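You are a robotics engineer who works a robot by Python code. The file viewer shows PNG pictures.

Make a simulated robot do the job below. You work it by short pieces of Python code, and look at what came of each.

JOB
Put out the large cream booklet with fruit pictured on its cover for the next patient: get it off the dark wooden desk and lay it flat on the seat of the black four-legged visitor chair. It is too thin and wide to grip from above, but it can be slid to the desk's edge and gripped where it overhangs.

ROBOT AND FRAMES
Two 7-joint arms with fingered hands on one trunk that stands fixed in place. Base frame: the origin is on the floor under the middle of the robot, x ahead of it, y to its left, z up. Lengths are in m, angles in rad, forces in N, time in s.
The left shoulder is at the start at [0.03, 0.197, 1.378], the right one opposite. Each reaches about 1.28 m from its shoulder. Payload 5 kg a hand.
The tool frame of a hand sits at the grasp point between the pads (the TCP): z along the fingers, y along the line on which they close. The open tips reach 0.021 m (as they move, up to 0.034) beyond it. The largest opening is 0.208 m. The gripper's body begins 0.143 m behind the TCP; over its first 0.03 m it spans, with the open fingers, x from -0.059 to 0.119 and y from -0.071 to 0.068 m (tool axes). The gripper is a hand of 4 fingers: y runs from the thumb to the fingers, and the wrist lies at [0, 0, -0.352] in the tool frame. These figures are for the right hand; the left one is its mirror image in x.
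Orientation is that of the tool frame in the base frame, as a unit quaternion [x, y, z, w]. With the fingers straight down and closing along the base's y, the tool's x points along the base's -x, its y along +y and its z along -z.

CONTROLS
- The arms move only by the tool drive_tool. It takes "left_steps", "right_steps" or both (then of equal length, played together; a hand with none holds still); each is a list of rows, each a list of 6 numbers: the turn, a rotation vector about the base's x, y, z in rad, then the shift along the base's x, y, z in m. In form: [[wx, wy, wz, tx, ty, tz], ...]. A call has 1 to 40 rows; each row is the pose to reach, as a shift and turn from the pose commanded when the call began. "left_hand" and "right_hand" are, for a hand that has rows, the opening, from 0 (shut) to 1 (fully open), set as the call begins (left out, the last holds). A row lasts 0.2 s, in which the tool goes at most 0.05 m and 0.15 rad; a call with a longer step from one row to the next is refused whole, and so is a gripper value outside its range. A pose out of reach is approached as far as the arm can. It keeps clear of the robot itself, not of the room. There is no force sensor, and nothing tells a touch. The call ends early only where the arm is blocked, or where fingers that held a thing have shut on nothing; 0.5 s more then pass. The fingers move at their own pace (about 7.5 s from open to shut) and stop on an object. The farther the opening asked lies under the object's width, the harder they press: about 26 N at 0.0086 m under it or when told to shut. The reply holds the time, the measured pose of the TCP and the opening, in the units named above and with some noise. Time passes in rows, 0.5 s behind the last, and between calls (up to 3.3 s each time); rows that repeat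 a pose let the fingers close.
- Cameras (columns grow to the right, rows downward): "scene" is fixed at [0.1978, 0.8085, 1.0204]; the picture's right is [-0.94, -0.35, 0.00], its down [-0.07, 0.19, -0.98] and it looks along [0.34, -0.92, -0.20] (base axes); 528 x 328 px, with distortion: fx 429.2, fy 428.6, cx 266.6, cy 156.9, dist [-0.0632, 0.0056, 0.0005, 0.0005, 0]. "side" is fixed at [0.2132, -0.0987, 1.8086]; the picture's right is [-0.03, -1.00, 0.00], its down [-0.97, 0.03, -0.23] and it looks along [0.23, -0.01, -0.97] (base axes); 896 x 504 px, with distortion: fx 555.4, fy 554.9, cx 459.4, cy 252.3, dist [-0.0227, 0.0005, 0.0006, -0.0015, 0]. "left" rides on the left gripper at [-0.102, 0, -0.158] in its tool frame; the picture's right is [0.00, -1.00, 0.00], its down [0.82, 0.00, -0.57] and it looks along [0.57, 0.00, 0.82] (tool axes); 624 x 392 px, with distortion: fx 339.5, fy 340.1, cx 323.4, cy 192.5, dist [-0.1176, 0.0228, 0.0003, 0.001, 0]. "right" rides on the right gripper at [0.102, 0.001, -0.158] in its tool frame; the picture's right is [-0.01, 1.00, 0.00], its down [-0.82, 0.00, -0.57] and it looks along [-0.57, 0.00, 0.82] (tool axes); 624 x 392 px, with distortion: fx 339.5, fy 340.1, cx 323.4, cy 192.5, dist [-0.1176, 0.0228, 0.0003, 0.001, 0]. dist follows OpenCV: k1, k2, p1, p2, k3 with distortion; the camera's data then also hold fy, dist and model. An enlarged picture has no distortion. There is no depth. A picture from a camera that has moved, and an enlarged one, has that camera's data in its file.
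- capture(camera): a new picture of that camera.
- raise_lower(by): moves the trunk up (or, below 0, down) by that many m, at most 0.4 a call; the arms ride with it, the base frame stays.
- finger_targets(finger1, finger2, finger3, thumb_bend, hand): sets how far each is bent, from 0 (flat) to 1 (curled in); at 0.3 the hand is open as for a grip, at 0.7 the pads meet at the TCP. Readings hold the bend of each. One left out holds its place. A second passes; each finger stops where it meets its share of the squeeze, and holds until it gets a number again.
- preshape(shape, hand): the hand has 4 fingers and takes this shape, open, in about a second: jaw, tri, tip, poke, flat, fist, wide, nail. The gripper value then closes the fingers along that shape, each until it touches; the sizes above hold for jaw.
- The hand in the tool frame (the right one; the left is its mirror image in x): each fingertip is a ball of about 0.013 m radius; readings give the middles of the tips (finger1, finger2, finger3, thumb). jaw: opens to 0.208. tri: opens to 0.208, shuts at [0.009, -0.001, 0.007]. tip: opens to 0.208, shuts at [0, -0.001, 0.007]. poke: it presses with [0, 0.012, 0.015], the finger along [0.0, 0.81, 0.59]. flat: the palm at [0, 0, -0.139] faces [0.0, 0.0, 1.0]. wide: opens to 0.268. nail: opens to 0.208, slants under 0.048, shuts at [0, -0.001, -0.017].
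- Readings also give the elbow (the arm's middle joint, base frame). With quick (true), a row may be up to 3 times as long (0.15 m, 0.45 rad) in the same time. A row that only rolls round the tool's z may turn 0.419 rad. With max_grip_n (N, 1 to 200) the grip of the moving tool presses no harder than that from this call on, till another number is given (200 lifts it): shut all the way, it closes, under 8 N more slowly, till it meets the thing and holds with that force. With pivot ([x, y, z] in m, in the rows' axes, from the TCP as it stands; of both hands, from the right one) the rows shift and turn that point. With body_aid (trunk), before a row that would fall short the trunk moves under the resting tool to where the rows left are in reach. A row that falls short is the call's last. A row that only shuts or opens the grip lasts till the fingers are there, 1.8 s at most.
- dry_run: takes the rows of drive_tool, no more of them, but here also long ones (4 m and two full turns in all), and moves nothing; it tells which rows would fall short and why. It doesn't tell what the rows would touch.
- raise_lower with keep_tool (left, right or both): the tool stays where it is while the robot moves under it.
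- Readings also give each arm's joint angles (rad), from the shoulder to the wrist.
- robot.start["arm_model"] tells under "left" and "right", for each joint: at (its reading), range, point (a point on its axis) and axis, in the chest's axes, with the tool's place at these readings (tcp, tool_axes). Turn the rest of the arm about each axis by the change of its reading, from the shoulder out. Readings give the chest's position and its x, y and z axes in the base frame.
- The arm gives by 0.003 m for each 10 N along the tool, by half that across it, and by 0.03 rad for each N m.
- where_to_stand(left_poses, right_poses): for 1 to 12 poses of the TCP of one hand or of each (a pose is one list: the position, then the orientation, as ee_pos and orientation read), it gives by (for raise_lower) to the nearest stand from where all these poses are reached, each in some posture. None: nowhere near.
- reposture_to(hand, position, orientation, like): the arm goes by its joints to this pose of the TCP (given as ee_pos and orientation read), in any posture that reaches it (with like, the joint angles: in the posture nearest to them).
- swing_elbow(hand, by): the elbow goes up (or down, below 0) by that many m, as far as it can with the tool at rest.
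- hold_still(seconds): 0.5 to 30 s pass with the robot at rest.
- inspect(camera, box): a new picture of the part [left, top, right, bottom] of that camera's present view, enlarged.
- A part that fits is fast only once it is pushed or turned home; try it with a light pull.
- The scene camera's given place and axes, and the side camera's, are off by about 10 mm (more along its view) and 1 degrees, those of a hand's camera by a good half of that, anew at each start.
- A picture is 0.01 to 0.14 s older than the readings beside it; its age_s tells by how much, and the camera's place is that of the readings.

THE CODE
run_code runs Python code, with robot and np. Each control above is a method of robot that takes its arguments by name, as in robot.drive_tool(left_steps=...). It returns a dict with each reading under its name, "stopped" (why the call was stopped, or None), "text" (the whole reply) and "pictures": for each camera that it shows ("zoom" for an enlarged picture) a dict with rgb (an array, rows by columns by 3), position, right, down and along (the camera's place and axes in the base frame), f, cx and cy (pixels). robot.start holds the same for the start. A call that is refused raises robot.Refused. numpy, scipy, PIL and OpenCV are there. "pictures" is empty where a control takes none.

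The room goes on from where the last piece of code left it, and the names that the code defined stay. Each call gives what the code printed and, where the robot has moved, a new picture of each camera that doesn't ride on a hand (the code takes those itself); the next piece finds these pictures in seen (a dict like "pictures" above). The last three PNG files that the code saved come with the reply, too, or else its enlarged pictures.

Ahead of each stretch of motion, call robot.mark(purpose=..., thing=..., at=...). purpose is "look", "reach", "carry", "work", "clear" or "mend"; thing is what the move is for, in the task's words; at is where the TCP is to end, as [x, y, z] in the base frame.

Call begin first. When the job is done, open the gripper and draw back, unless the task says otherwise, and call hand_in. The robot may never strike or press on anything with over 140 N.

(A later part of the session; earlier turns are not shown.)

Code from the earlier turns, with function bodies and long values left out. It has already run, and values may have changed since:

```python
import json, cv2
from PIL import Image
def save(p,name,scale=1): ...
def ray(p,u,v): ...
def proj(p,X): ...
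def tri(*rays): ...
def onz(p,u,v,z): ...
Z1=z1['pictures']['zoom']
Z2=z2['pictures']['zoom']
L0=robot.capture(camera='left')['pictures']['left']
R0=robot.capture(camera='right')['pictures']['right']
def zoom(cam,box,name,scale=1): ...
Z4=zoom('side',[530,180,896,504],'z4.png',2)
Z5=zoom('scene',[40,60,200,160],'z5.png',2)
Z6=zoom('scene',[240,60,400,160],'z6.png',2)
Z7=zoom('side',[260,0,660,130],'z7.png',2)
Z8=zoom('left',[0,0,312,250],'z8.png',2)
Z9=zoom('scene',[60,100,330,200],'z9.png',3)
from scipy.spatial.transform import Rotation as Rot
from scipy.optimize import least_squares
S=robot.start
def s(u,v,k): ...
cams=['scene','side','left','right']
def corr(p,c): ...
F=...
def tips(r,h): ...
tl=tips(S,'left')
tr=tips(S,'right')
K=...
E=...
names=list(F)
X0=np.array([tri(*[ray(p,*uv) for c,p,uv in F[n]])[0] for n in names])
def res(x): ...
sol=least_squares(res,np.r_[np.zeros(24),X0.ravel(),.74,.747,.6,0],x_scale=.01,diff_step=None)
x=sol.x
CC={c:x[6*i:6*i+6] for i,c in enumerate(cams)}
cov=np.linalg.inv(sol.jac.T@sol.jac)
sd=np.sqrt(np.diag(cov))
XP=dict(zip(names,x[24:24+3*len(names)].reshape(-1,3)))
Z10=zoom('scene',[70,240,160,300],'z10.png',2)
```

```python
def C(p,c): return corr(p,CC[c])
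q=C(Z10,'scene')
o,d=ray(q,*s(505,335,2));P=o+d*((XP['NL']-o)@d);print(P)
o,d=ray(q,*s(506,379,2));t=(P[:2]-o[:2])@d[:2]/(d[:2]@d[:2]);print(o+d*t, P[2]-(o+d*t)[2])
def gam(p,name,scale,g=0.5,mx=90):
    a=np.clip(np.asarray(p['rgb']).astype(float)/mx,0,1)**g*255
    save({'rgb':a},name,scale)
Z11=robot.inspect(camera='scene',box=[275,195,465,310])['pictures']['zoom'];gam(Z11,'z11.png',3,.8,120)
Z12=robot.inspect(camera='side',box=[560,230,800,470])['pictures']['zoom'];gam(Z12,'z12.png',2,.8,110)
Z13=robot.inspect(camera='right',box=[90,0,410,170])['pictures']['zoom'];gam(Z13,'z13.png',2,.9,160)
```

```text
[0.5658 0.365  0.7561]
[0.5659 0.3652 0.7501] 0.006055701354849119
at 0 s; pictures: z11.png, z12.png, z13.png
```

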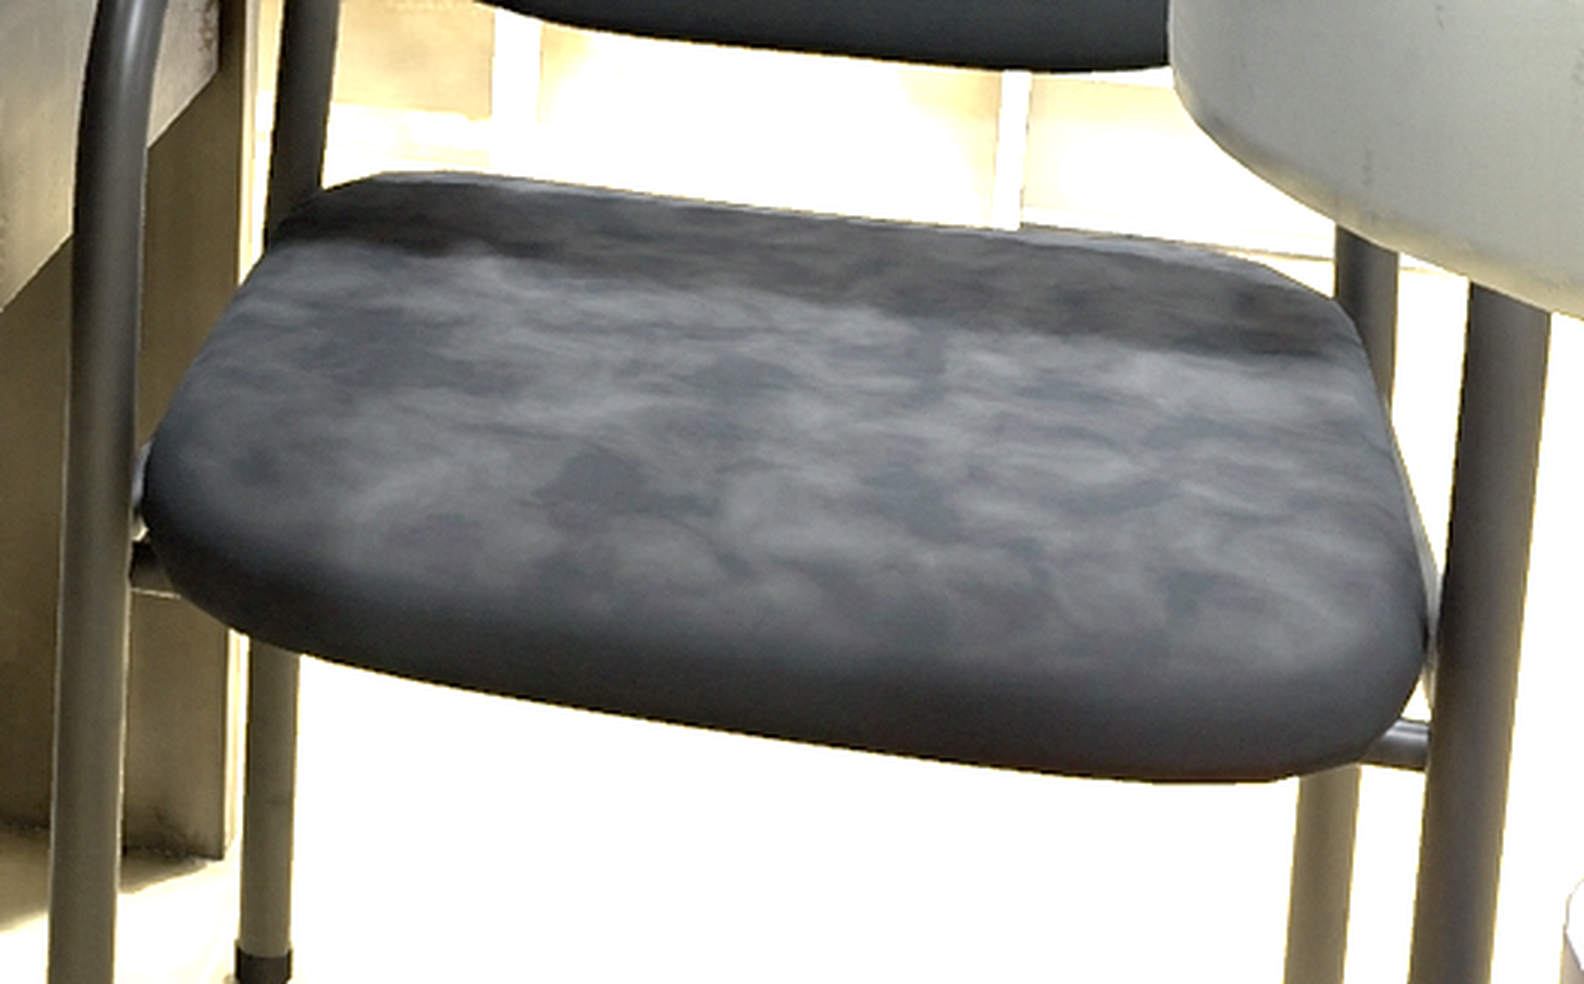

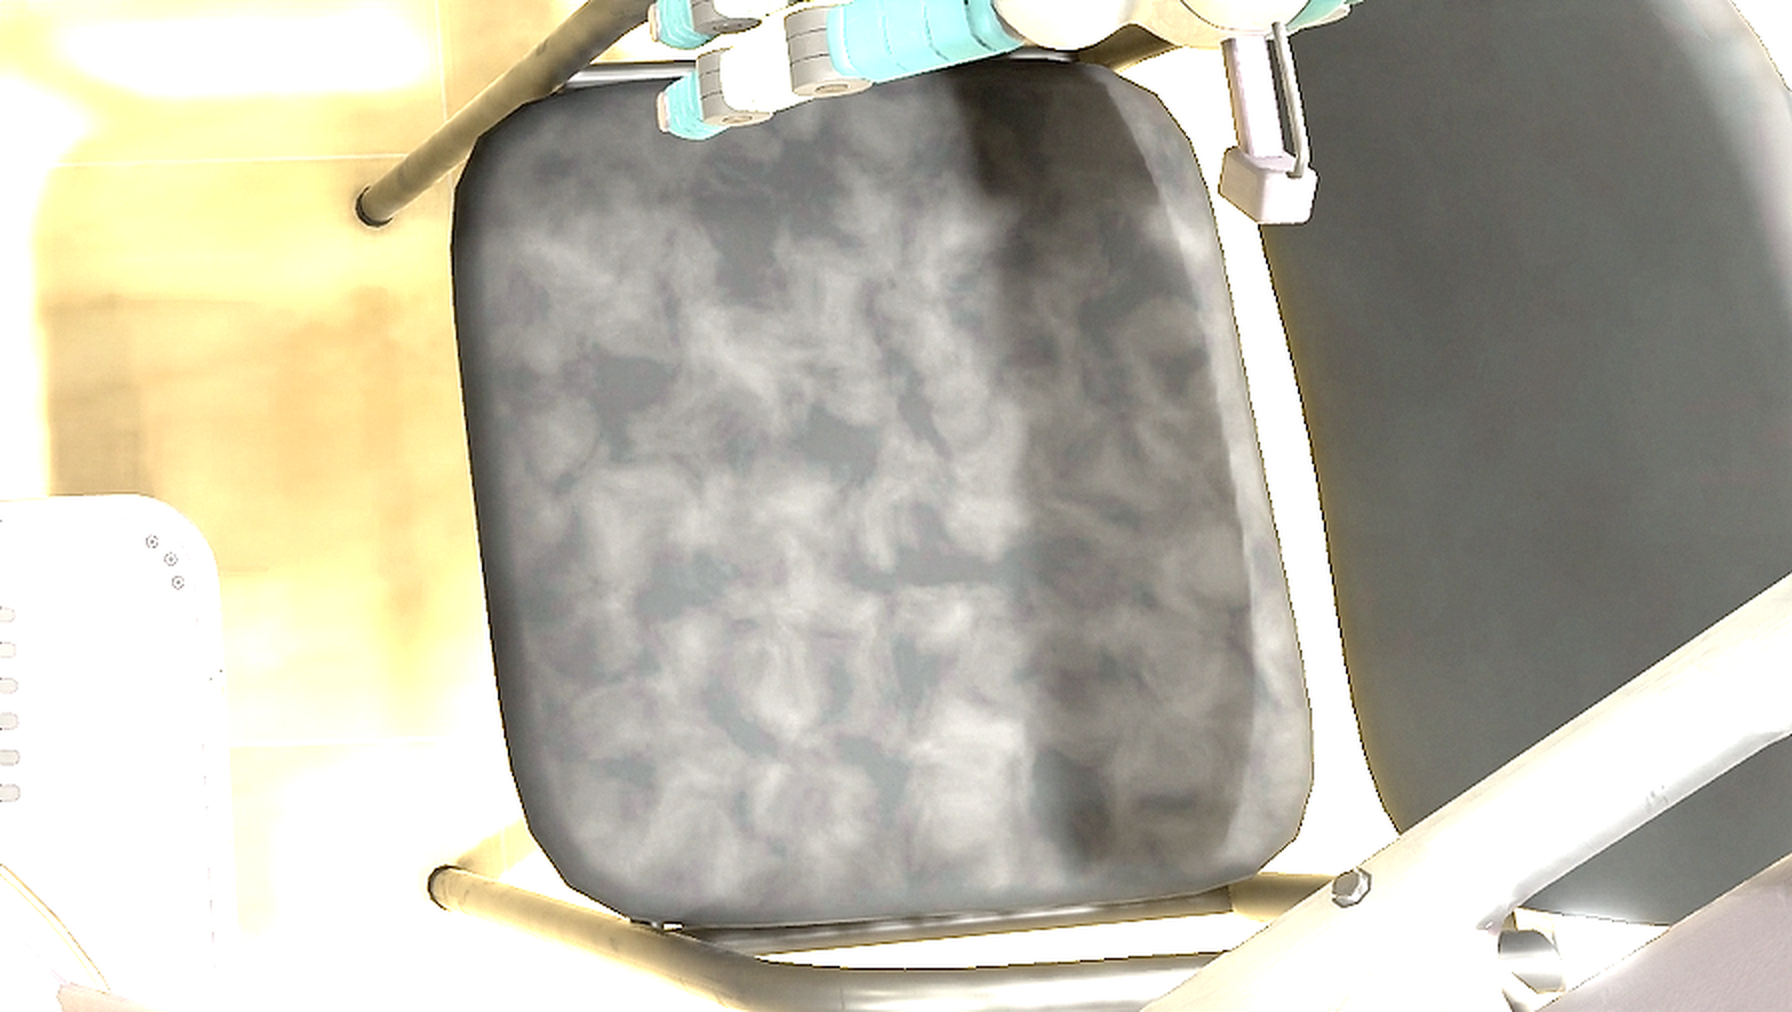

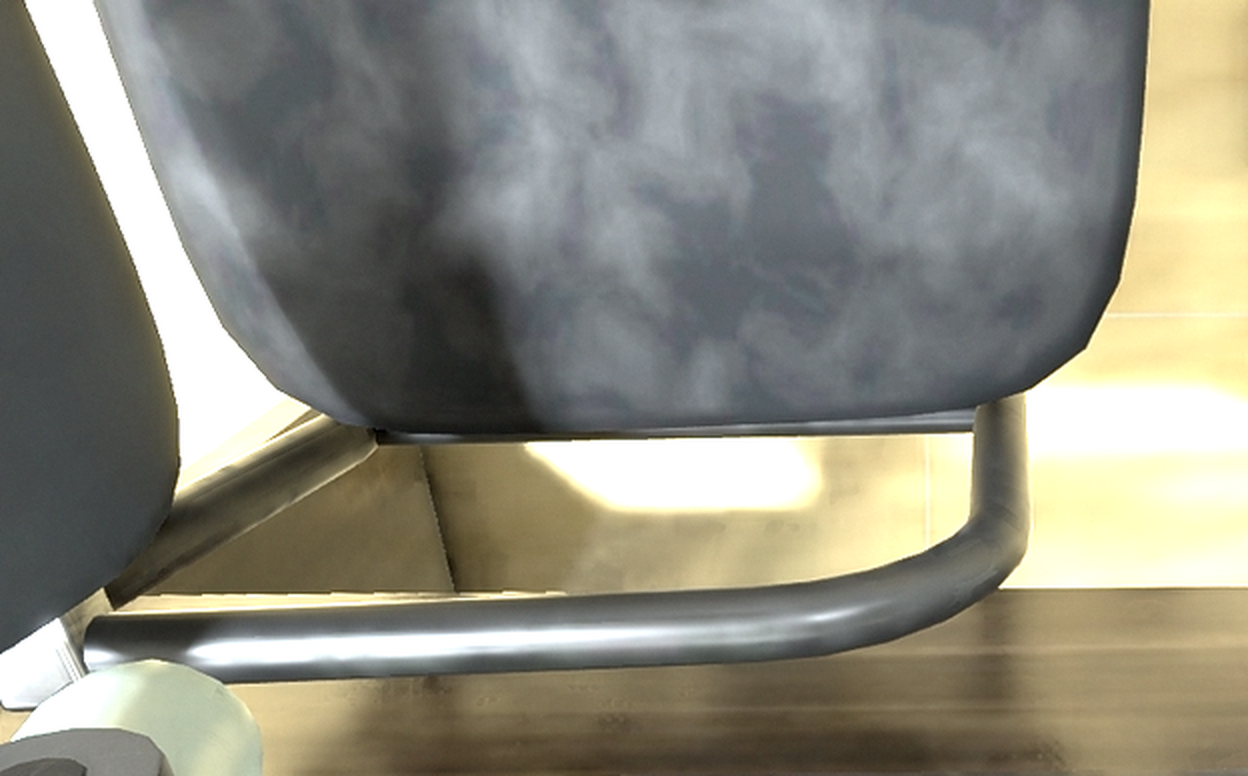

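```python
from scipy.ndimage import gaussian_filter, map_coordinates
A=C(Z11,'scene');B=C(Z12,'side')
xs=np.arange(0.58,-0.05,-0.002);ys=np.arange(-0.33,-0.95,-0.002)
GX,GY=np.meshgrid(xs,ys,indexing='ij')
def pj(p,X):
    X=X-p['position'];z=X@p['along']
    return p['f']*(X@p['right'])/z+p['cx'],p['f']*(X@p['down'])/z+p['cy']
def ortho(p,z):
    u,v=pj(p,np.stack([GX,GY,np.full_like(GX,z)],-1))
    return map_coordinates(np.clip(np.asarray(p['rgb']).astype(float).mean(2),0,100),[v,u],order=1)
zs=np.arange(.42,.52,.002);N=[]
for z in zs:
    a=ortho(A,z);b=ortho(B,z)
    a=gaussian_filter(a,1)-gaussian_filter(a,7);b=gaussian_filter(b,1)-gaussian_filter(b,7)
    N.append(gaussian_filter(a*b,9)/np.sqrt(gaussian_filter(a*a,9)*gaussian_filter(b*b,9)+1e-6))
N=np.array(N);H=zs[N.argmax(0)];Q=N.max(0)
print('y    ',np.round(ys[20:280:15],2))
for i in range(50,280,20): print(round(xs[i],2),' '.join('%.3f'%H[i,j] if Q[i,j]>.7 else '  -  ' for j in range(20,280,15)))
zz=np.median(H[Q>.85]);print(zz)
im=np.hstack([ortho(A,zz),ortho(B,zz)])*2.5
im=cv2.resize(im.astype(np.uint8),None,fx=2.5,fy=2.5);im=cv2.cvtColor(im,cv2.COLOR_GRAY2RGB)
for off in (0,len(ys)):
  for yy in np.arange(-.4,-.95,-.1):
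    u=int(((-.33-yy)/.002+off)*2.5);cv2.line(im,(u,0),(u,im.shape[0]),(255,0,0),1);cv2.putText(im,'%.1f'%yy,(u+2,14),0,.5,(255,0,0))
for xx in np.arange(0,.58,.1):
    v=int((.58-xx)/.002*2.5);cv2.line(im,(0,v),(im.shape[1],v),(255,0,0),1);cv2.putText(im,'%.1f'%xx,(2,v-2),0,.5,(255,0,0))
Image.fromarray(im).save('o.png')
```

```text
y     [-0.37 -0.4  -0.43 -0.46 -0.49 -0.52 -0.55 -0.58 -0.61 -0.64 -0.67 -0.7  -0.73 -0.76 -0.79 -0.82 -0.85 -0.88]
0.48   -     -     -     -   0.462   -     -     -     -   0.466 0.466 0.466 0.466 0.464   -     -     -     -  
0.44   -     -     -   0.460 0.462 0.464 0.464 0.466 0.466 0.466 0.466 0.466 0.464 0.464   -     -     -     -  
0.4   -     -     -     -   0.462 0.464 0.464 0.464 0.466 0.464 0.464 0.464 0.464 0.464 0.464   -     -     -  
0.36   -     -     -   0.454 0.458 0.462 0.464 0.464 0.464 0.464 0.464 0.464 0.464 0.464 0.462 0.462   -     -  
0.32   -     -     -     -   0.458 0.462 0.462 0.464 0.464 0.464 0.464 0.464 0.464 0.464 0.462 0.462   -     -  
0.28   -     -     -     -   0.458 0.462 0.462 0.464 0.464 0.464 0.464 0.464 0.464 0.464   -   0.462   -     -  
0.24   -     -     -     -   0.458 0.462 0.464 0.464 0.464 0.464 0.464 0.464 0.464 0.464   -     -     -     -  
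0.2   -     -     -     -   0.460 0.462 0.464 0.466 0.466 0.466 0.464 0.464 0.464 0.466 0.464 0.462   -     -  
0.16   -     -     -     -   0.460 0.464 0.466 0.466 0.466 0.466 0.466 0.466 0.466 0.466 0.464   -     -     -  
0.12   -     -     -     -   0.460   -   0.466   -     -   0.466 0.466 0.466 0.466 0.466   -     -     -     -  
0.08   -     -     -     -     -     -     -     -     -     -     -     -     -   0.464 0.454 0.440   -     -  
0.04 0.516 0.490 0.480 0.458 0.446 0.426   -     -     -     -     -     -     -     -     -     -     -     -  
0.464
at 0 s; pictures: o.png
```

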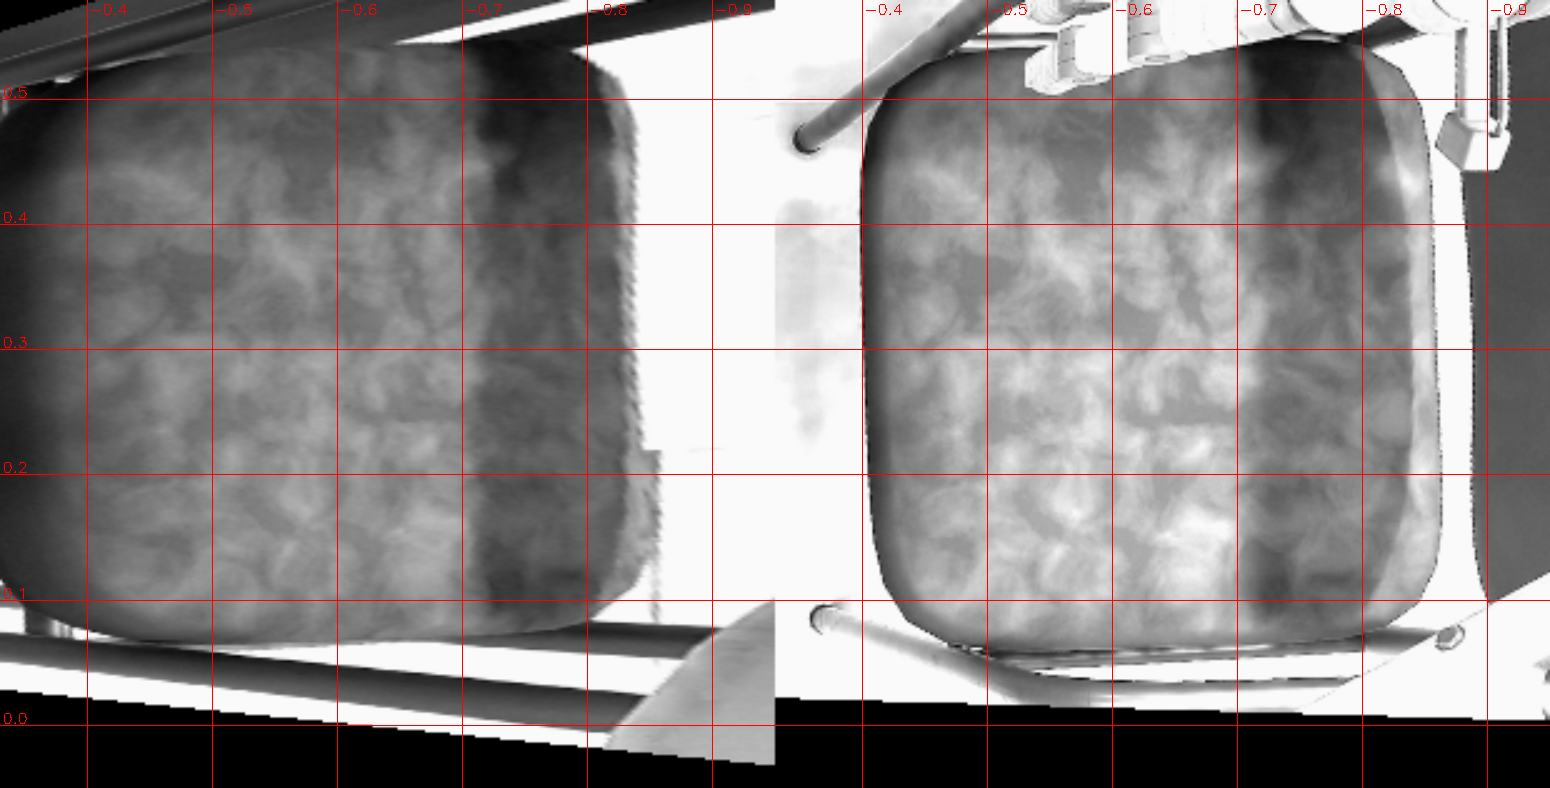

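```python
def T2(a,ua,b,ub): return tri(ray(C(a,'scene'),*ua),ray(C(b,'side'),*ub))
R0l=Rot.from_quat(S['left_orientation']).as_matrix();p0=np.array(S['left_ee_pos'])
for n,a,b in [('PIP',(466,84),(115,350)),('DIP',(434,271),(113,428)),('T1',(750,90),(640,261)),('T2',(787,234),(713,333))]:
    X,e=T2(Z5,s(*a,2),Z7,s(*b,2));print(n,R0l.T@(X-p0),e[0])
# armrest at the desk side: right camera + scene
print('armrest end',tri(ray(C(Z13,'right'),*s(90,645,2)),ray(C(Z9,'scene'),*s(1478,587,3))))
for z in (.62,.66,.68): print(z,onz(C(Z13,'right'),*s(800,622,2),z),onz(C(Z4,'side'),*s(1050,890,2),z))
print('feet',onz(C(Z4,'side'),*s(648,310,2),0),onz(C(Z4,'side'),*s(700,810,2),0))
for z in (.2,.25,.3,.35): print(z,onz(C(S['pictures']['side'],'side'),322,400,z),onz(C(S['pictures']['side'],'side'),521,400,z),onz(C(S['pictures']['side'],'side'),420,351,z))
Z14=zoom('scene',[20,0,220,130],'z14.png',2.5)
def Rtool(yaw,pitch,thumb_below=True):
    z=np.array([np.cos(yaw)*np.cos(pitch),np.sin(yaw)*np.cos(pitch),-np.sin(pitch)])
    y=np.array([np.cos(yaw)*np.sin(pitch),np.sin(yaw)*np.sin(pitch),np.cos(pitch)])*(1 if thumb_below else -1)
    return Rot.from_matrix(np.stack([np.cross(y,z),y,z],1))
D=np.deg2rad
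for tb in (True,False):
    P=[[.55,.26,.754]+list(Rtool(D(-4),0,tb).as_quat()),[.30,-.44,.475]+list(Rtool(D(-90),D(5),tb).as_quat())]
    for pp in ([P[0]],[P[1]],P): print(tb,robot.where_to_stand(left_poses=pp)['text'])
```

```text
PIP [ 0.0498  0.0946 -0.0793] 0.0007533489847767181
DIP [ 0.0492  0.1112 -0.0278] 0.0002672147343896125
T1 [ 0.0175 -0.0922 -0.0779] 0.0003108684361555898
T2 [ 0.0148 -0.1153 -0.0273] 0.00041192078204844713
armrest end (array([ 0.5692, -0.8337,  0.6578]), [np.float64(0.00012412809397116263), np.float64(0.00012412809397116114)])
0.62 [ 0.5799 -0.5669  0.62  ] [ 0.0433 -0.5617  0.62  ]
0.66 [ 0.5603 -0.5624  0.66  ] [ 0.0491 -0.5462  0.66  ]
0.68 [ 0.5505 -0.5601  0.68  ] [ 0.0519 -0.5385  0.68  ]
feet [ 0.5562 -0.4404  0.    ] [ 0.0405 -0.4564  0.    ]
0.2 [0.1945 0.278  0.2   ] [ 0.1781 -0.2795  0.2   ] [0.3225 0.0019 0.2   ]
0.25 [0.1951 0.2662 0.25  ] [ 0.1793 -0.274   0.25  ] [ 0.3191 -0.0013  0.25  ]
0.3 [0.1957 0.2543 0.3   ] [ 0.1804 -0.2685  0.3   ] [ 0.3157 -0.0046  0.3   ]
0.35 [0.1963 0.2425 0.35  ] [ 0.1815 -0.263   0.35  ] [ 0.3124 -0.0078  0.35  ]
True by: 0.0
True by: None
True by: None
False by: 0.0
False by: None
False by: None
at 0 s; pictures: scene, side, z14.png
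```

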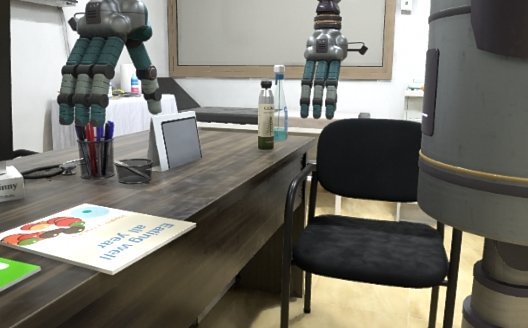

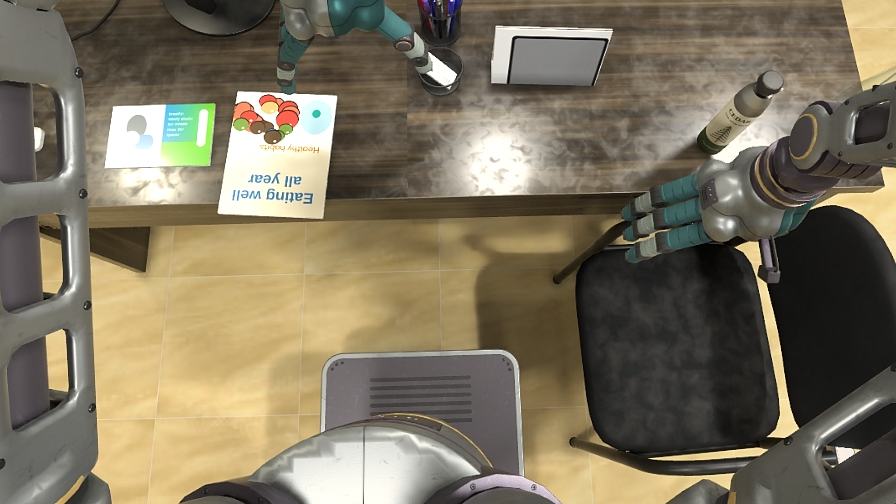

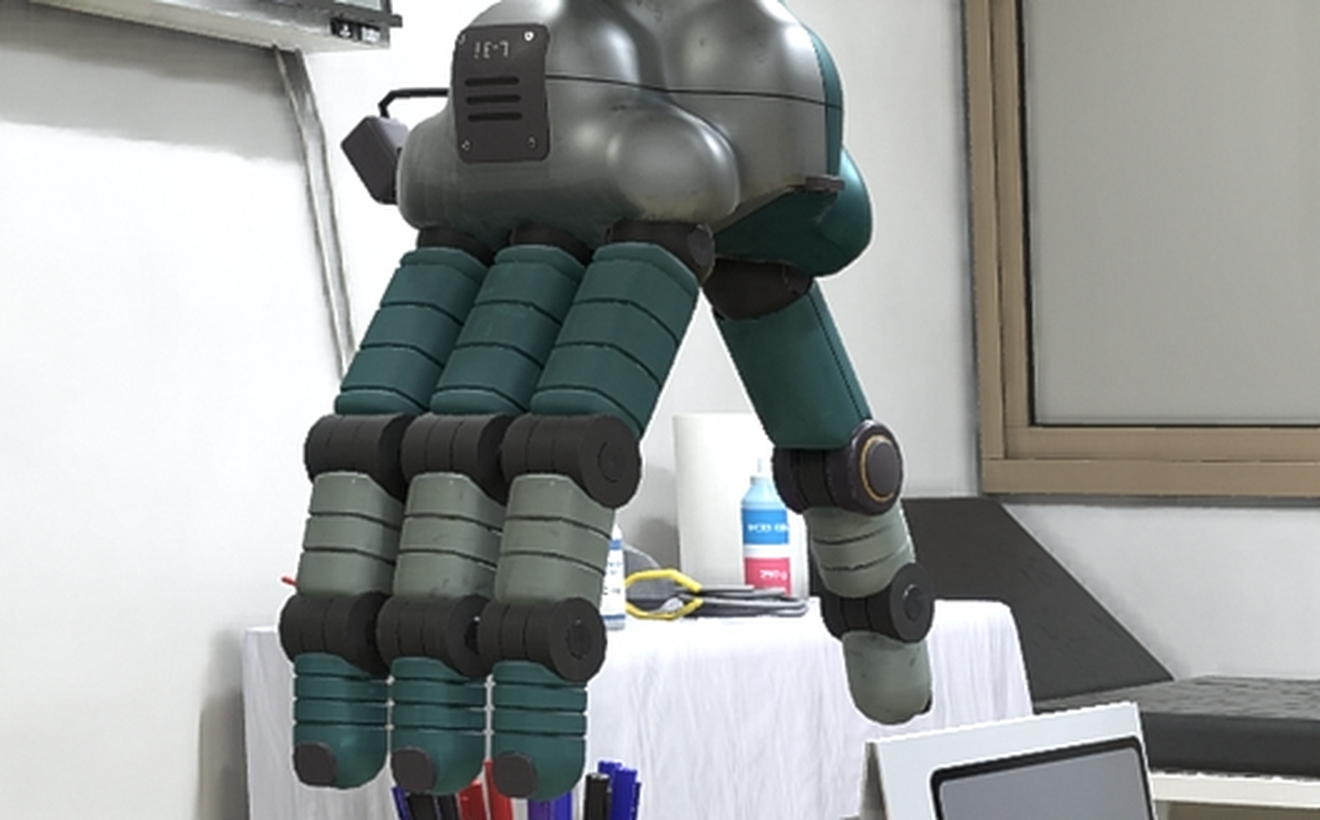

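```python
import time
def wts(h,poses):
    r=robot.where_to_stand(**{h+'_poses':[list(map(float,p)) for p in poses]});return r.get('by')
t=time.time()
for h in ('left','right'):
  for pos in ([.30,-.46,.48],[.38,-.46,.48]):
    for yaw in (-60,-75,-90,-105,-120):
        print(h,pos,yaw,[(pt,wts(h,[pos+list(Rtool(D(yaw),D(pt),True).as_quat())])) for pt in (0,10,20,30)])
print(time.time()-t)
for y in (.26,.15,0):
    print('right grasp',y,[(yaw,wts('right',[[.54,y,.754]+list(Rtool(D(yaw),D(0),True).as_quat())])) for yaw in (0,20,40,60,80)])
```

```text
left [0.3, -0.46, 0.48] -60 [(0, None), (10, None), (20, None), (30, -0.2)]
left [0.3, -0.46, 0.48] -75 [(0, None), (10, None), (20, -0.2), (30, -0.2)]
left [0.3, -0.46, 0.48] -90 [(0, None), (10, None), (20, -0.2), (30, -0.2)]
left [0.3, -0.46, 0.48] -105 [(0, None), (10, None), (20, -0.2), (30, -0.2)]
left [0.3, -0.46, 0.48] -120 [(0, None), (10, None), (20, -0.2), (30, -0.2)]
left [0.38, -0.46, 0.48] -60 [(0, None), (10, None), (20, -0.2), (30, -0.2)]
left [0.38, -0.46, 0.48] -75 [(0, None), (10, None), (20, -0.2), (30, -0.2)]
left [0.38, -0.46, 0.48] -90 [(0, None), (10, -0.2), (20, -0.2), (30, -0.2)]
left [0.38, -0.46, 0.48] -105 [(0, None), (10, None), (20, -0.2), (30, -0.2)]
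left [0.38, -0.46, 0.48] -120 [(0, None), (10, None), (20, -0.2), (30, -0.2)]
right [0.3, -0.46, 0.48] -60 [(0, None), (10, -0.2), (20, -0.1), (30, 0.0)]
right [0.3, -0.46, 0.48] -75 [(0, None), (10, -0.2), (20, -0.1), (30, -0.1)]
right [0.3, -0.46, 0.48] -90 [(0, -0.2), (10, -0.2), (20, -0.1), (30, -0.1)]
right [0.3, -0.46, 0.48] -105 [(0, -0.2), (10, -0.2), (20, -0.2), (30, -0.1)]
right [0.3, -0.46, 0.48] -120 [(0, -0.2), (10, -0.2), (20, -0.2), (30, -0.2)]
right [0.38, -0.46, 0.48] -60 [(0, None), (10, -0.2), (20, -0.1), (30, -0.1)]
right [0.38, -0.46, 0.48] -75 [(0, -0.2), (10, -0.2), (20, -0.1), (30, -0.1)]
right [0.38, -0.46, 0.48] -90 [(0, -0.2), (10, -0.2), (20, -0.2), (30, -0.1)]
right [0.38, -0.46, 0.48] -105 [(0, -0.2), (10, -0.2), (20, -0.2), (30, -0.2)]
right [0.38, -0.46, 0.48] -120 [(0, -0.2), (10, -0.2), (20, -0.2), (30, -0.2)]
5.64361834526062
right grasp 0.26 [(0, -0.1), (20, -0.1), (40, 0.0), (60, 0.0), (80, -0.1)]
right grasp 0.15 [(0, -0.1), (20, None), (40, 0.0), (60, 0.0), (80, -0.1)]
right grasp 0 [(0, None), (20, 0.0), (40, 0.0), (60, 0.0), (80, -0.1)]
at 0 s; pictures: scene, side
```

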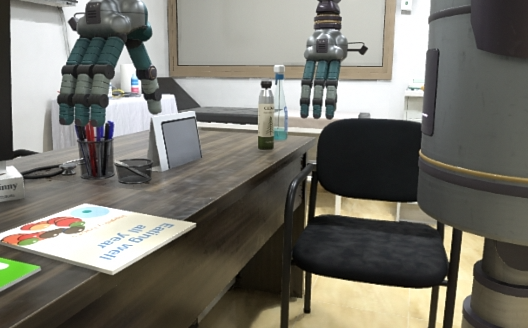

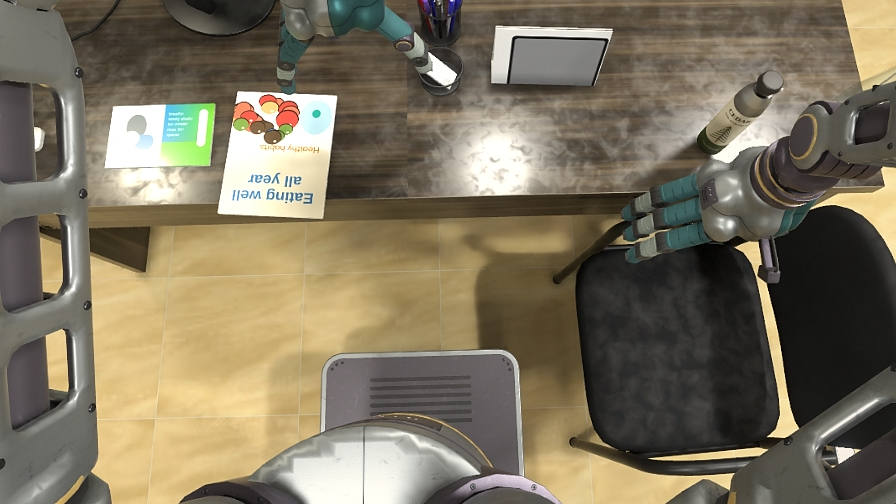

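```python
def rows_from(p0,R0,poses):
    return [list(map(float,np.r_[(R*R0.inv()).as_rotvec(),np.array(p)-p0])) for p,R in poses]
Rs=Rot.from_quat(S['left_orientation'])
for tb in (True,False):
    poses=[([.64,.255,.80],Rtool(D(-4),D(55),tb)),([.59,.26,.75],Rtool(D(-4),D(45),tb)),([.545,.262,.754],Rtool(D(-4),D(8),tb)),([.50,.25,.80],Rtool(D(-15),D(8),tb)),([.42,.05,.81],Rtool(D(-60),D(8),tb)),([.33,-.2,.78],Rtool(D(-90),D(10),tb)),([.32,-.385,.70],Rtool(D(-90),D(15),tb)),([.32,-.385,.68],Rtool(D(-90),D(15),tb))]
    r=robot.dry_run(left_steps=rows_from(p0,Rs,poses));print(tb,r['text']);print({k:v for k,v in r.items() if k not in('text','pictures')})
    for xx in (.30,.33,.36):
        print(xx,[(pt,wts('left',[[xx,-.385,.465]+list(Rtool(D(-90),D(pt),tb).as_quat())])) for pt in (5,8,10,12,15,18,20,25)])
zs2=np.arange(.40,.49,.001);N=[]
for z in zs2:
    a=ortho(A,z);b=ortho(B,z)
    a=gaussian_filter(a,(1,.7));a=a-gaussian_filter(a,(10,0));b=gaussian_filter(b,(1,.7));b=b-gaussian_filter(b,(10,0))
    sl=slice(75,205)
    f=lambda m:gaussian_filter(m[sl].sum(0),1.5)
    N.append(f(a*b)/np.sqrt(f(a*a)*f(b*b)+1e-6))
N=np.array(N)
for j in range(38,160,4): print(round(ys[j],3),round(zs2[N[:,j].argmax()],3),round(N[:,j].max(),2),end=' | ')
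```

```text
True every row is in reach
left fingertips at the last pose, as now bent (base frame): [[0.282, -0.421, 0.793], [0.319, -0.421, 0.793], [0.356, -0.421, 0.793], [0.319, -0.358, 0.565]]
{'stopped': None, 'every row is in reach': '', 'left fingertips at the last pose, as now bent (base frame)': [[0.282, -0.421, 0.793], [0.319, -0.421, 0.793], [0.356, -0.421, 0.793], [0.319, -0.358, 0.565]]}
0.3 [(5, None), (8, None), (10, None), (12, -0.2), (15, -0.2), (18, -0.2), (20, -0.2), (25, -0.2)]
0.33 [(5, None), (8, None), (10, -0.2), (12, -0.2), (15, -0.2), (18, -0.2), (20, -0.2), (25, -0.2)]
0.36 [(5, None), (8, None), (10, -0.2), (12, -0.2), (15, -0.2), (18, -0.2), (20, -0.2), (25, -0.2)]
False every row is in reach
left fingertips at the last pose, as now bent (base frame): [[0.356, -0.36, 0.567], [0.319, -0.36, 0.567], [0.282, -0.36, 0.567], [0.319, -0.42, 0.796]]
{'stopped': None, 'every row is in reach': '', 'left fingertips at the last pose, as now bent (base frame)': [[0.356, -0.36, 0.567], [0.319, -0.36, 0.567], [0.282, -0.36, 0.567], [0.319, -0.42, 0.796]]}
0.3 [(5, None), (8, None), (10, None), (12, -0.2), (15, -0.2), (18, -0.2), (20, -0.2), (25, -0.2)]
0.33 [(5, None), (8, None), (10, -0.2), (12, -0.2), (15, -0.2), (18, -0.2), (20, -0.2), (25, -0.2)]
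0.36 [(5, None), (8, None), (10, -0.2), (12, -0.2), (15, -0.2), (18, -0.2), (20, -0.2), (25, -0.2)]
-0.406 0.489 0.31 | -0.414 0.489 0.61 | -0.422 0.444 0.81 | -0.43 0.446 0.9 | -0.438 0.448 0.91 | -0.446 0.451 0.94 | -0.454 0.452 0.93 | -0.462 0.453 0.91 | -0.47 0.456 0.9 | -0.478 0.457 0.91 | -0.486 0.459 0.93 | -0.494 0.461 0.92 | -0.502 0.462 0.93 | -0.51 0.462 0.94 | -0.518 0.462 0.95 | -0.526 0.462 0.94 | -0.534 0.462 0.91 | -0.542 0.463 0.89 | -0.55 0.464 0.91 | -0.558 0.465 0.93 | -0.566 0.465 0.94 | -0.574 0.464 0.91 | -0.582 0.464 0.91 | -0.59 0.465 0.92 | -0.598 0.465 0.9 | -0.606 0.465 0.88 | -0.614 0.465 0.91 | -0.622 0.465 0.93 | -0.63 0.464 0.92 | -0.638 0.464 0.9 | -0.646 0.465 0.88 |
at 0 s; pictures: scene, side
```

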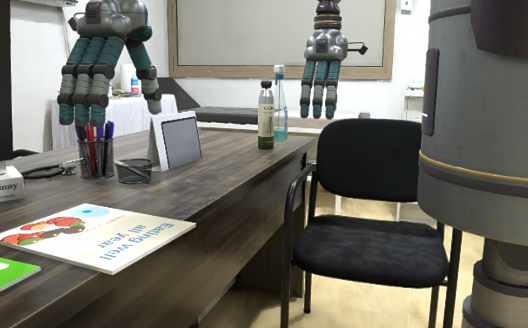

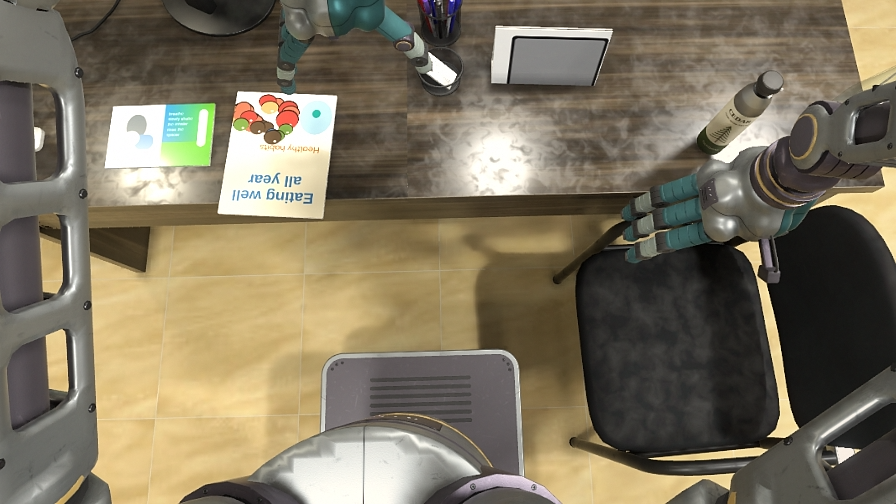

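```python
M=S['arm_model']['left'];q0=np.array(M['at']);rng=np.array(M['range']);PT=np.array(M['point']);AX=np.array(M['axis']);AX/=np.linalg.norm(AX,axis=1)[:,None]
ch=np.array(S['chest position']);CA=np.array(S['chest axes']).T
def fk(q,dz=0):
    R=np.eye(3);t=np.zeros(3);pts=[]
    for i in range(7):
        pts.append(R@PT[i]+t)
        Ri=Rot.from_rotvec(AX[i]*(q[i]-q0[i])).as_matrix()
        t=t+R@(PT[i]-Ri@PT[i]);R=R@Ri
    w=lambda p:CA@p+ch+[0,0,dz]
    return w(R@np.array(M['tcp'])+t),Rot.from_matrix(CA@R@np.array(M['tool_axes']).T),np.array([w(p) for p in pts])
print(fk(q0)[0],fk(q0)[1].as_quat())
def ik(q,p,R,dz=0):
    def f(x):
        a,b,_=fk(x,dz);return np.r_[(a-p)*100,(b*R.inv()).as_rotvec()*30,(x-q)*.3]
    s_=least_squares(f,np.clip(q,rng[:,0]+.021,rng[:,1]-.021),bounds=(rng[:,0]+.02,rng[:,1]-.02));return s_.x,np.linalg.norm(s_.fun[:6])
from scipy.spatial.transform import Slerp
for tb in (True,False):
    poses=[([.64,.255,.80],Rtool(D(-4),D(55),tb)),([.59,.26,.75],Rtool(D(-4),D(45),tb)),([.545,.262,.754],Rtool(D(-4),D(8),tb)),([.50,.25,.80],Rtool(D(-15),D(8),tb)),([.42,.05,.81],Rtool(D(-60),D(8),tb)),([.33,-.2,.78],Rtool(D(-90),D(10),tb)),([.32,-.385,.68],Rtool(D(-90),D(15),tb))]
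    q=q0.copy();pa,Ra=p0,Rs
    for p,R in poses:
        sl=Slerp([0,1],Rot.concatenate([Ra,R]))
        for u in np.linspace(0,1,7)[1:]: q,e=ik(q,pa+(np.array(p)-pa)*u,sl(u))
        pa,Ra=np.array(p),R;pts=fk(q)[2];print(tb,q.round(2),round(e,2),'elbow',pts[3].round(2),'wrist',pts[5].round(2))
Z15=zoom('side',[0,0,330,290],'z15.png',1.5)
```

```text
[0.7675 0.0655 0.9503] [ 0.0002  1.     -0.0005  0.0016]
True [-0.54  1.57 -0.95  2.17 -0.42 -1.04  0.83] 0.0 elbow [ 0.46 -0.01  1.43] wrist [0.44 0.27 1.09]
True [-0.44  1.78 -0.84  2.2  -0.1  -1.38  0.69] 0.0 elbow [ 0.46 -0.01  1.32] wrist [0.34 0.28 1.  ]
True [-0.19  2.04 -0.65  1.97  0.37 -1.99  0.51] 3.65 elbow [0.44 0.07 1.16] wrist [0.22 0.26 0.83]
True [-0.36  2.04 -0.7   2.17  0.36 -1.99  0.63] 8.46 elbow [ 0.43 -0.    1.19] wrist [0.21 0.27 0.91]
True [ 0.2   1.76 -0.63  1.96 -1.25 -1.93 -0.49] 0.0 elbow [0.48 0.26 1.22] wrist [0.25 0.35 0.86]
True [-0.22  1.84 -0.43  1.87 -1.25 -1.62 -0.43] 0.0 elbow [0.48 0.07 1.25] wrist [0.33 0.15 0.84]
True [-0.37  2.01 -0.18  1.56 -1.02 -1.31 -0.33] 0.0 elbow [ 0.42 -0.02  1.2 ] wrist [ 0.32 -0.04  0.77]
False [ 0.46  1.06  0.07  2.17  0.05 -0.77  2.47] 0.0 elbow [0.43 0.44 1.5 ] wrist [0.44 0.27 1.09]
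False [ 0.63  1.26  0.04  2.2  -0.25 -1.12  2.5 ] 0.0 elbow [0.41 0.49 1.38] wrist [0.34 0.28 1.  ]
False [ 0.87  1.68 -0.11  1.9  -0.91 -1.78  2.52] 0.0 elbow [0.33 0.51 1.16] wrist [0.2  0.29 0.8 ]
False [ 0.83  1.58 -0.25  2.02 -1.09 -1.79  2.53] 0.0 elbow [0.35 0.52 1.21] wrist [0.16 0.34 0.85]
False [ 0.48  1.59 -0.42  1.96 -1.47 -1.59  2.58] 0.0 elbow [0.45 0.4  1.25] wrist [0.25 0.35 0.86]
False [ 0.08  1.74 -0.24  1.87 -1.47 -1.3   2.65] 0.0 elbow [0.49 0.2  1.25] wrist [0.33 0.15 0.84]
False [-0.09  1.98 -0.01  1.56 -1.23 -1.06  2.68] 0.0 elbow [0.45 0.08 1.18] wrist [ 0.32 -0.04  0.77]
at 0 s; pictures: z15.png
```

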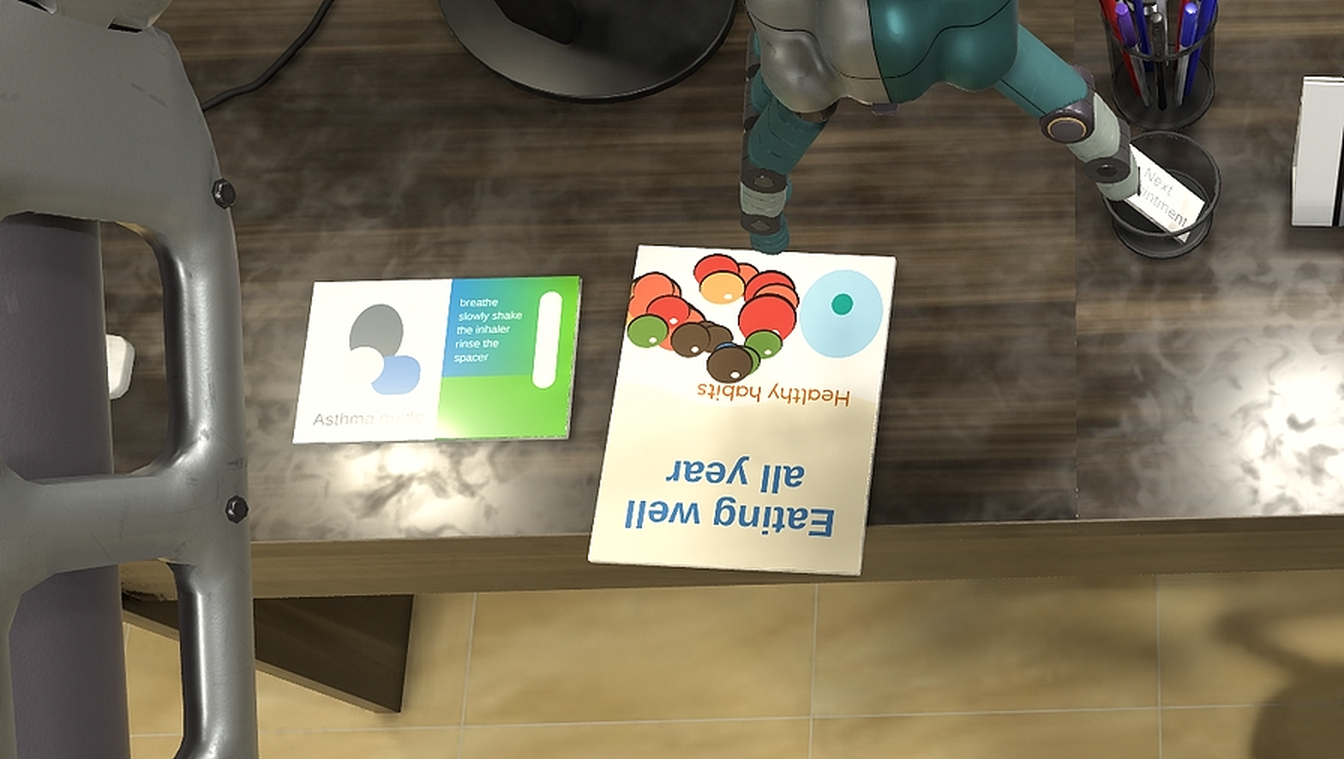

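```python
from scipy.interpolate import PchipInterpolator
from scipy.spatial.transform import RotationSpline
cmd={'p':p0.copy(),'R':Rs}
def plan(wps,v=0.035,w=0.12,off=np.zeros(3),nmin=3):
    # waypoints are for the tool-fixed point off; smooth path with eased ends
    P=[cmd['p']+cmd['R'].apply(off)]+[np.array(p,float) for p,_ in wps];Rr=[cmd['R']]+[R for _,R in wps]
    T=np.r_[0,np.cumsum([max(np.linalg.norm(P[i+1]-P[i])/v,(Rr[i+1]*Rr[i].inv()).magnitude()/w,1e-3) for i in range(len(wps))])]
    fp=PchipInterpolator(T,np.array(P));fr=PchipInterpolator(T,np.array([(R*Rr[0].inv()).as_rotvec() for R in Rr]))
    n=max(nmin,int(np.ceil(T[-1]))+2)
    sp=np.minimum(1,np.minimum(np.arange(n)+1,n-np.arange(n))/3.);u=np.cumsum(sp)/sp.sum()*T[-1]
    out=[]
    for t in u:
        R=Rot.from_rotvec(fr(t))*Rr[0];out.append((fp(t)-R.apply(off),R))
    return out
def go(poses,**kw):
    global last
    r=robot.drive_tool(left_steps=rows_from(cmd['p'],cmd['R'],poses),**kw);last=r
    cmd['p'],cmd['R']=np.array(poses[-1][0]),poses[-1][1]
    print('stopped',r['stopped'],'t',r['time'],'cmd',cmd['p'],'meas',r['left_ee_pos'],'rot err',(Rot.from_quat(r['left_orientation'])*cmd['R'].inv()).as_rotvec(),'w',r['left_gripper_width'])
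    print('q',r['left_joint angles'],'elbow',r['left_elbow'],'chest',r['chest position'],'bend',r['left_bend']);print(r['left_fingertips']);print(tips(r,'left'))
    return r
ctr=(XP['NL']+XP['NR']+XP['FL']+XP['FR'])/4
ax=(XP['FL']+XP['FR']-XP['NL']-XP['NR']);ax[2]=0;ax/=np.linalg.norm(ax);yawb=np.arctan2(ax[1],ax[0]);print(ctr,np.rad2deg(yawb))
th=np.array([0,-0.077,0.019])
Rsl=Rtool(yawb,D(50),False)
press=ctr-ax*0.018;press[2]=0.7567+0.013
Rm=Slerp([0,1],Rot.concatenate([Rs,Rsl]))
path=plan([([.70,.17,.90],Rm(.6)),(press+[-.012,0,.055],Rm(.97)),(press+[0,0,.014],Rsl)],off=th)
pp,RR=cmd['p'],cmd['R'];ok=True
for i,(p,R) in enumerate(path):
    hw=max(.075,.117-.104*.2*(i+1)/7.5)
    f=p+R.apply([[-.037,hw,.02],[.037,hw,.02],[0,-hw,.02]])
    d=[np.hypot(max(0,.55-a[0]),a[2]-.754) for a in f[:2]]
    print(i,p,round(np.linalg.norm(p-pp),3),round((R*RR.inv()).magnitude(),3),f[0],f[2],np.round(d,3));pp,RR=p,R
    ok&=min(d)>.028
print(ok)
if ok:
    robot.mark(purpose='reach',thing='cream booklet with fruit on its cover',at=[float(a) for a in path[-1][0]])
    r=go(path,left_hand=0.6)
    Za=zoom('scene',[30,170,230,300],'a.png',2);La=robot.capture(camera='left')['pictures']['left'];save(La,'b.png',1.6)
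```

```text
[0.6931 0.2495 0.7567] -4.6532671980356906
0 [0.7642 0.0709 0.9435] 0.011 0.038 [0.7976 0.186  0.9224] [ 0.7683 -0.0435  0.9251] [0.168 0.168]
1 [0.7527 0.0877 0.9409] 0.021 0.076 [0.7791 0.2015 0.9176] [ 0.7646 -0.0239  0.9256] [0.164 0.161]
2 [0.7357 0.1113 0.9362] 0.029 0.114 [0.7521 0.2235 0.9093] [0.7587 0.0037 0.9256] [0.155 0.151]
3 [0.7191 0.133  0.9304] 0.028 0.114 [0.7261 0.2426 0.8998] [0.7523 0.0306 0.9247] [0.146 0.139]
4 [0.7031 0.1529 0.9236] 0.026 0.114 [0.7013 0.2588 0.8894] [0.7455 0.0567 0.9229] [0.135 0.127]
5 [0.6877 0.1709 0.9162] 0.025 0.114 [0.678  0.2724 0.8781] [0.7382 0.082  0.9203] [0.124 0.115]
6 [0.6731 0.1871 0.908 ] 0.023 0.114 [0.6562 0.2834 0.8662] [0.7305 0.1062 0.9167] [0.112 0.102]
7 [0.6592 0.2016 0.8993] 0.022 0.114 [0.6361 0.292  0.854 ] [0.7224 0.1293 0.9124] [0.1  0.09]
8 [0.6462 0.2145 0.8902] 0.02 0.114 [0.6178 0.2984 0.8414] [0.7139 0.1513 0.9074] [0.087 0.077]
9 [0.6338 0.2261 0.8801] 0.02 0.117 [0.6008 0.3032 0.8281] [0.7049 0.1726 0.9012] [0.074 0.065]
10 [0.6206 0.2383 0.8661] 0.023 0.131 [0.5834 0.3074 0.8106] [0.6943 0.1956 0.8912] [0.057 0.048]
11 [0.6084 0.2493 0.8487] 0.024 0.134 [0.5681 0.3101 0.7899] [0.6832 0.2178 0.8773] [0.036 0.031]
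12 [0.5988 0.2575 0.8288] 0.024 0.124 [0.5569 0.3104 0.7675] [0.6732 0.2362 0.8599] [0.013 0.015]
13 [0.5932 0.2613 0.8072] 0.023 0.099 [0.551  0.3078 0.7444] [0.6659 0.248  0.8395] [0.01  0.016]
14 [0.5929 0.2593 0.7836] 0.024 0.062 [0.5517 0.3019 0.7208] [0.6634 0.251  0.8159] [0.033 0.035]
15 [0.5998 0.2574 0.761 ] 0.024 0.026 [0.5585 0.2984 0.6977] [0.6699 0.251  0.7936] [0.056 0.057]
16 [0.6042 0.2567 0.7488] 0.013 0.009 [0.5627 0.2972 0.6852] [0.6743 0.251  0.7816] [0.069 0.069]
False
at 0 s; pictures: none, as the robot has not moved
```

```python
press=ctr-ax*0.025;press[2]=0.7567+0.013
path=plan([([.675,.175,.915],Rm(.65)),(press+[-.036,0,.062],Rm(.98)),(press+[0,0,.014],Rsl)],off=th)
pp,RR=cmd['p'],cmd['R'];ok=True
for i,(p,R) in enumerate(path):
    hw=max(.075,.117-.104*.2*(i+2)/7.5)
    f=p+R.apply([[-.037,hw,.02],[.037,hw,.02],[0,-hw,.02]])
    d=[np.hypot(max(0,-(a-ctr)@ax-.135),a[2]-.754) for a in f[:2]]
    print(i,p,round(np.linalg.norm(p-pp),3),round((R*RR.inv()).magnitude(),3),f[0],f[2],np.round(d,3));pp,RR=p,R
    ok&=min(d)>.03
print(ok)
if ok:
    robot.mark(purpose='reach',thing='cream booklet with fruit on its cover',at=[float(a) for a in path[-1][0]])
    r=go(path,left_hand=0.6)
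    Za=zoom('scene',[30,170,230,300],'a.png',2);La=robot.capture(camera='left')['pictures']['left'];save(La,'b.png',1.6)
```

```text
0 [0.7632 0.0705 0.9435] 0.011 0.04 [0.7966 0.1829 0.9224] [ 0.7674 -0.0411  0.9251] [0.168 0.167]
1 [0.7497 0.0866 0.9411] 0.021 0.08 [0.776  0.1977 0.9177] [ 0.7618 -0.0222  0.9258] [0.164 0.161]
2 [0.7298 0.1092 0.937 ] 0.03 0.119 [0.7459 0.2188 0.9101] [0.7532 0.0045 0.9267] [0.156 0.151]
3 [0.7104 0.1301 0.9324] 0.029 0.119 [0.7169 0.237  0.9017] [0.7441 0.0308 0.9271] [0.148 0.141]
4 [0.6915 0.1493 0.9273] 0.027 0.119 [0.6892 0.2525 0.8928] [0.7345 0.0565 0.927 ] [0.139 0.13 ]
5 [0.6734 0.1669 0.9218] 0.026 0.119 [0.663  0.2655 0.8834] [0.7245 0.0815 0.9264] [0.129 0.12 ]
6 [0.656  0.1829 0.9158] 0.024 0.119 [0.6385 0.2761 0.8737] [0.714  0.1058 0.9252] [0.12 0.11]
7 [0.6395 0.1975 0.9096] 0.023 0.119 [0.6159 0.2846 0.8638] [0.703  0.1293 0.9234] [0.11 0.1 ]
8 [0.624  0.2106 0.9031] 0.021 0.119 [0.5951 0.2911 0.8539] [0.6918 0.1519 0.921 ] [0.1  0.09]
9 [0.6094 0.2226 0.8961] 0.02 0.12 [0.5763 0.2961 0.8437] [0.6802 0.1736 0.9177] [0.09  0.083]
10 [0.5935 0.2353 0.8811] 0.025 0.14 [0.5563 0.3005 0.8251] [0.6665 0.1976 0.9067] [0.071 0.071]
11 [0.5783 0.2474 0.8579] 0.03 0.148 [0.538  0.3036 0.7984] [0.652  0.2217 0.8871] [0.05  0.056]
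12 [0.5669 0.2564 0.8309] 0.031 0.129 [0.5254 0.3046 0.769 ] [0.6395 0.241  0.8624] [0.04  0.047]
13 [0.5613 0.26   0.8043] 0.027 0.082 [0.5203 0.303  0.7417] [0.6319 0.2511 0.8364] [0.043 0.046]
14 [0.5697 0.2582 0.7785] 0.027 0.03 [0.5284 0.2995 0.7154] [0.6398 0.2516 0.8111] [0.051 0.052]
15 [0.5873 0.2574 0.7589] 0.026 0.011 [0.5459 0.298  0.6954] [0.6574 0.2516 0.7917] [0.061 0.061]
16 [0.5972 0.2573 0.7488] 0.014 0.002 [0.5557 0.2978 0.6852] [0.6673 0.2516 0.7816] [0.069 0.069]
True
stopped None t 4.5 cmd [0.5972 0.2573 0.7488] meas [0.5953, 0.2607, 0.7522] rot err [ 0.0048 -0.0011  0.0017] w 0.1242
q [0.709, 1.215, 0.162, 2.197, -0.126, -0.972, 2.334] elbow [0.3854, 0.5182, 1.3936] chest [0.0044, -0.0011, 1.3768] bend [0.46, 0.46, 0.46, 0.47]
[[-0.0371, 0.0754, 0.0093], [-0.0002, 0.075, 0.009], [0.0373, 0.075, 0.0087], [-0.0004, -0.0781, 0.0056]]
[[0.5467 0.3021 0.6968]
 [0.5439 0.2653 0.6971]
 [0.5407 0.2279 0.6971]
 [0.6585 0.2558 0.7982]]
at 5 s; pictures: scene, side, a.png, b.png
```

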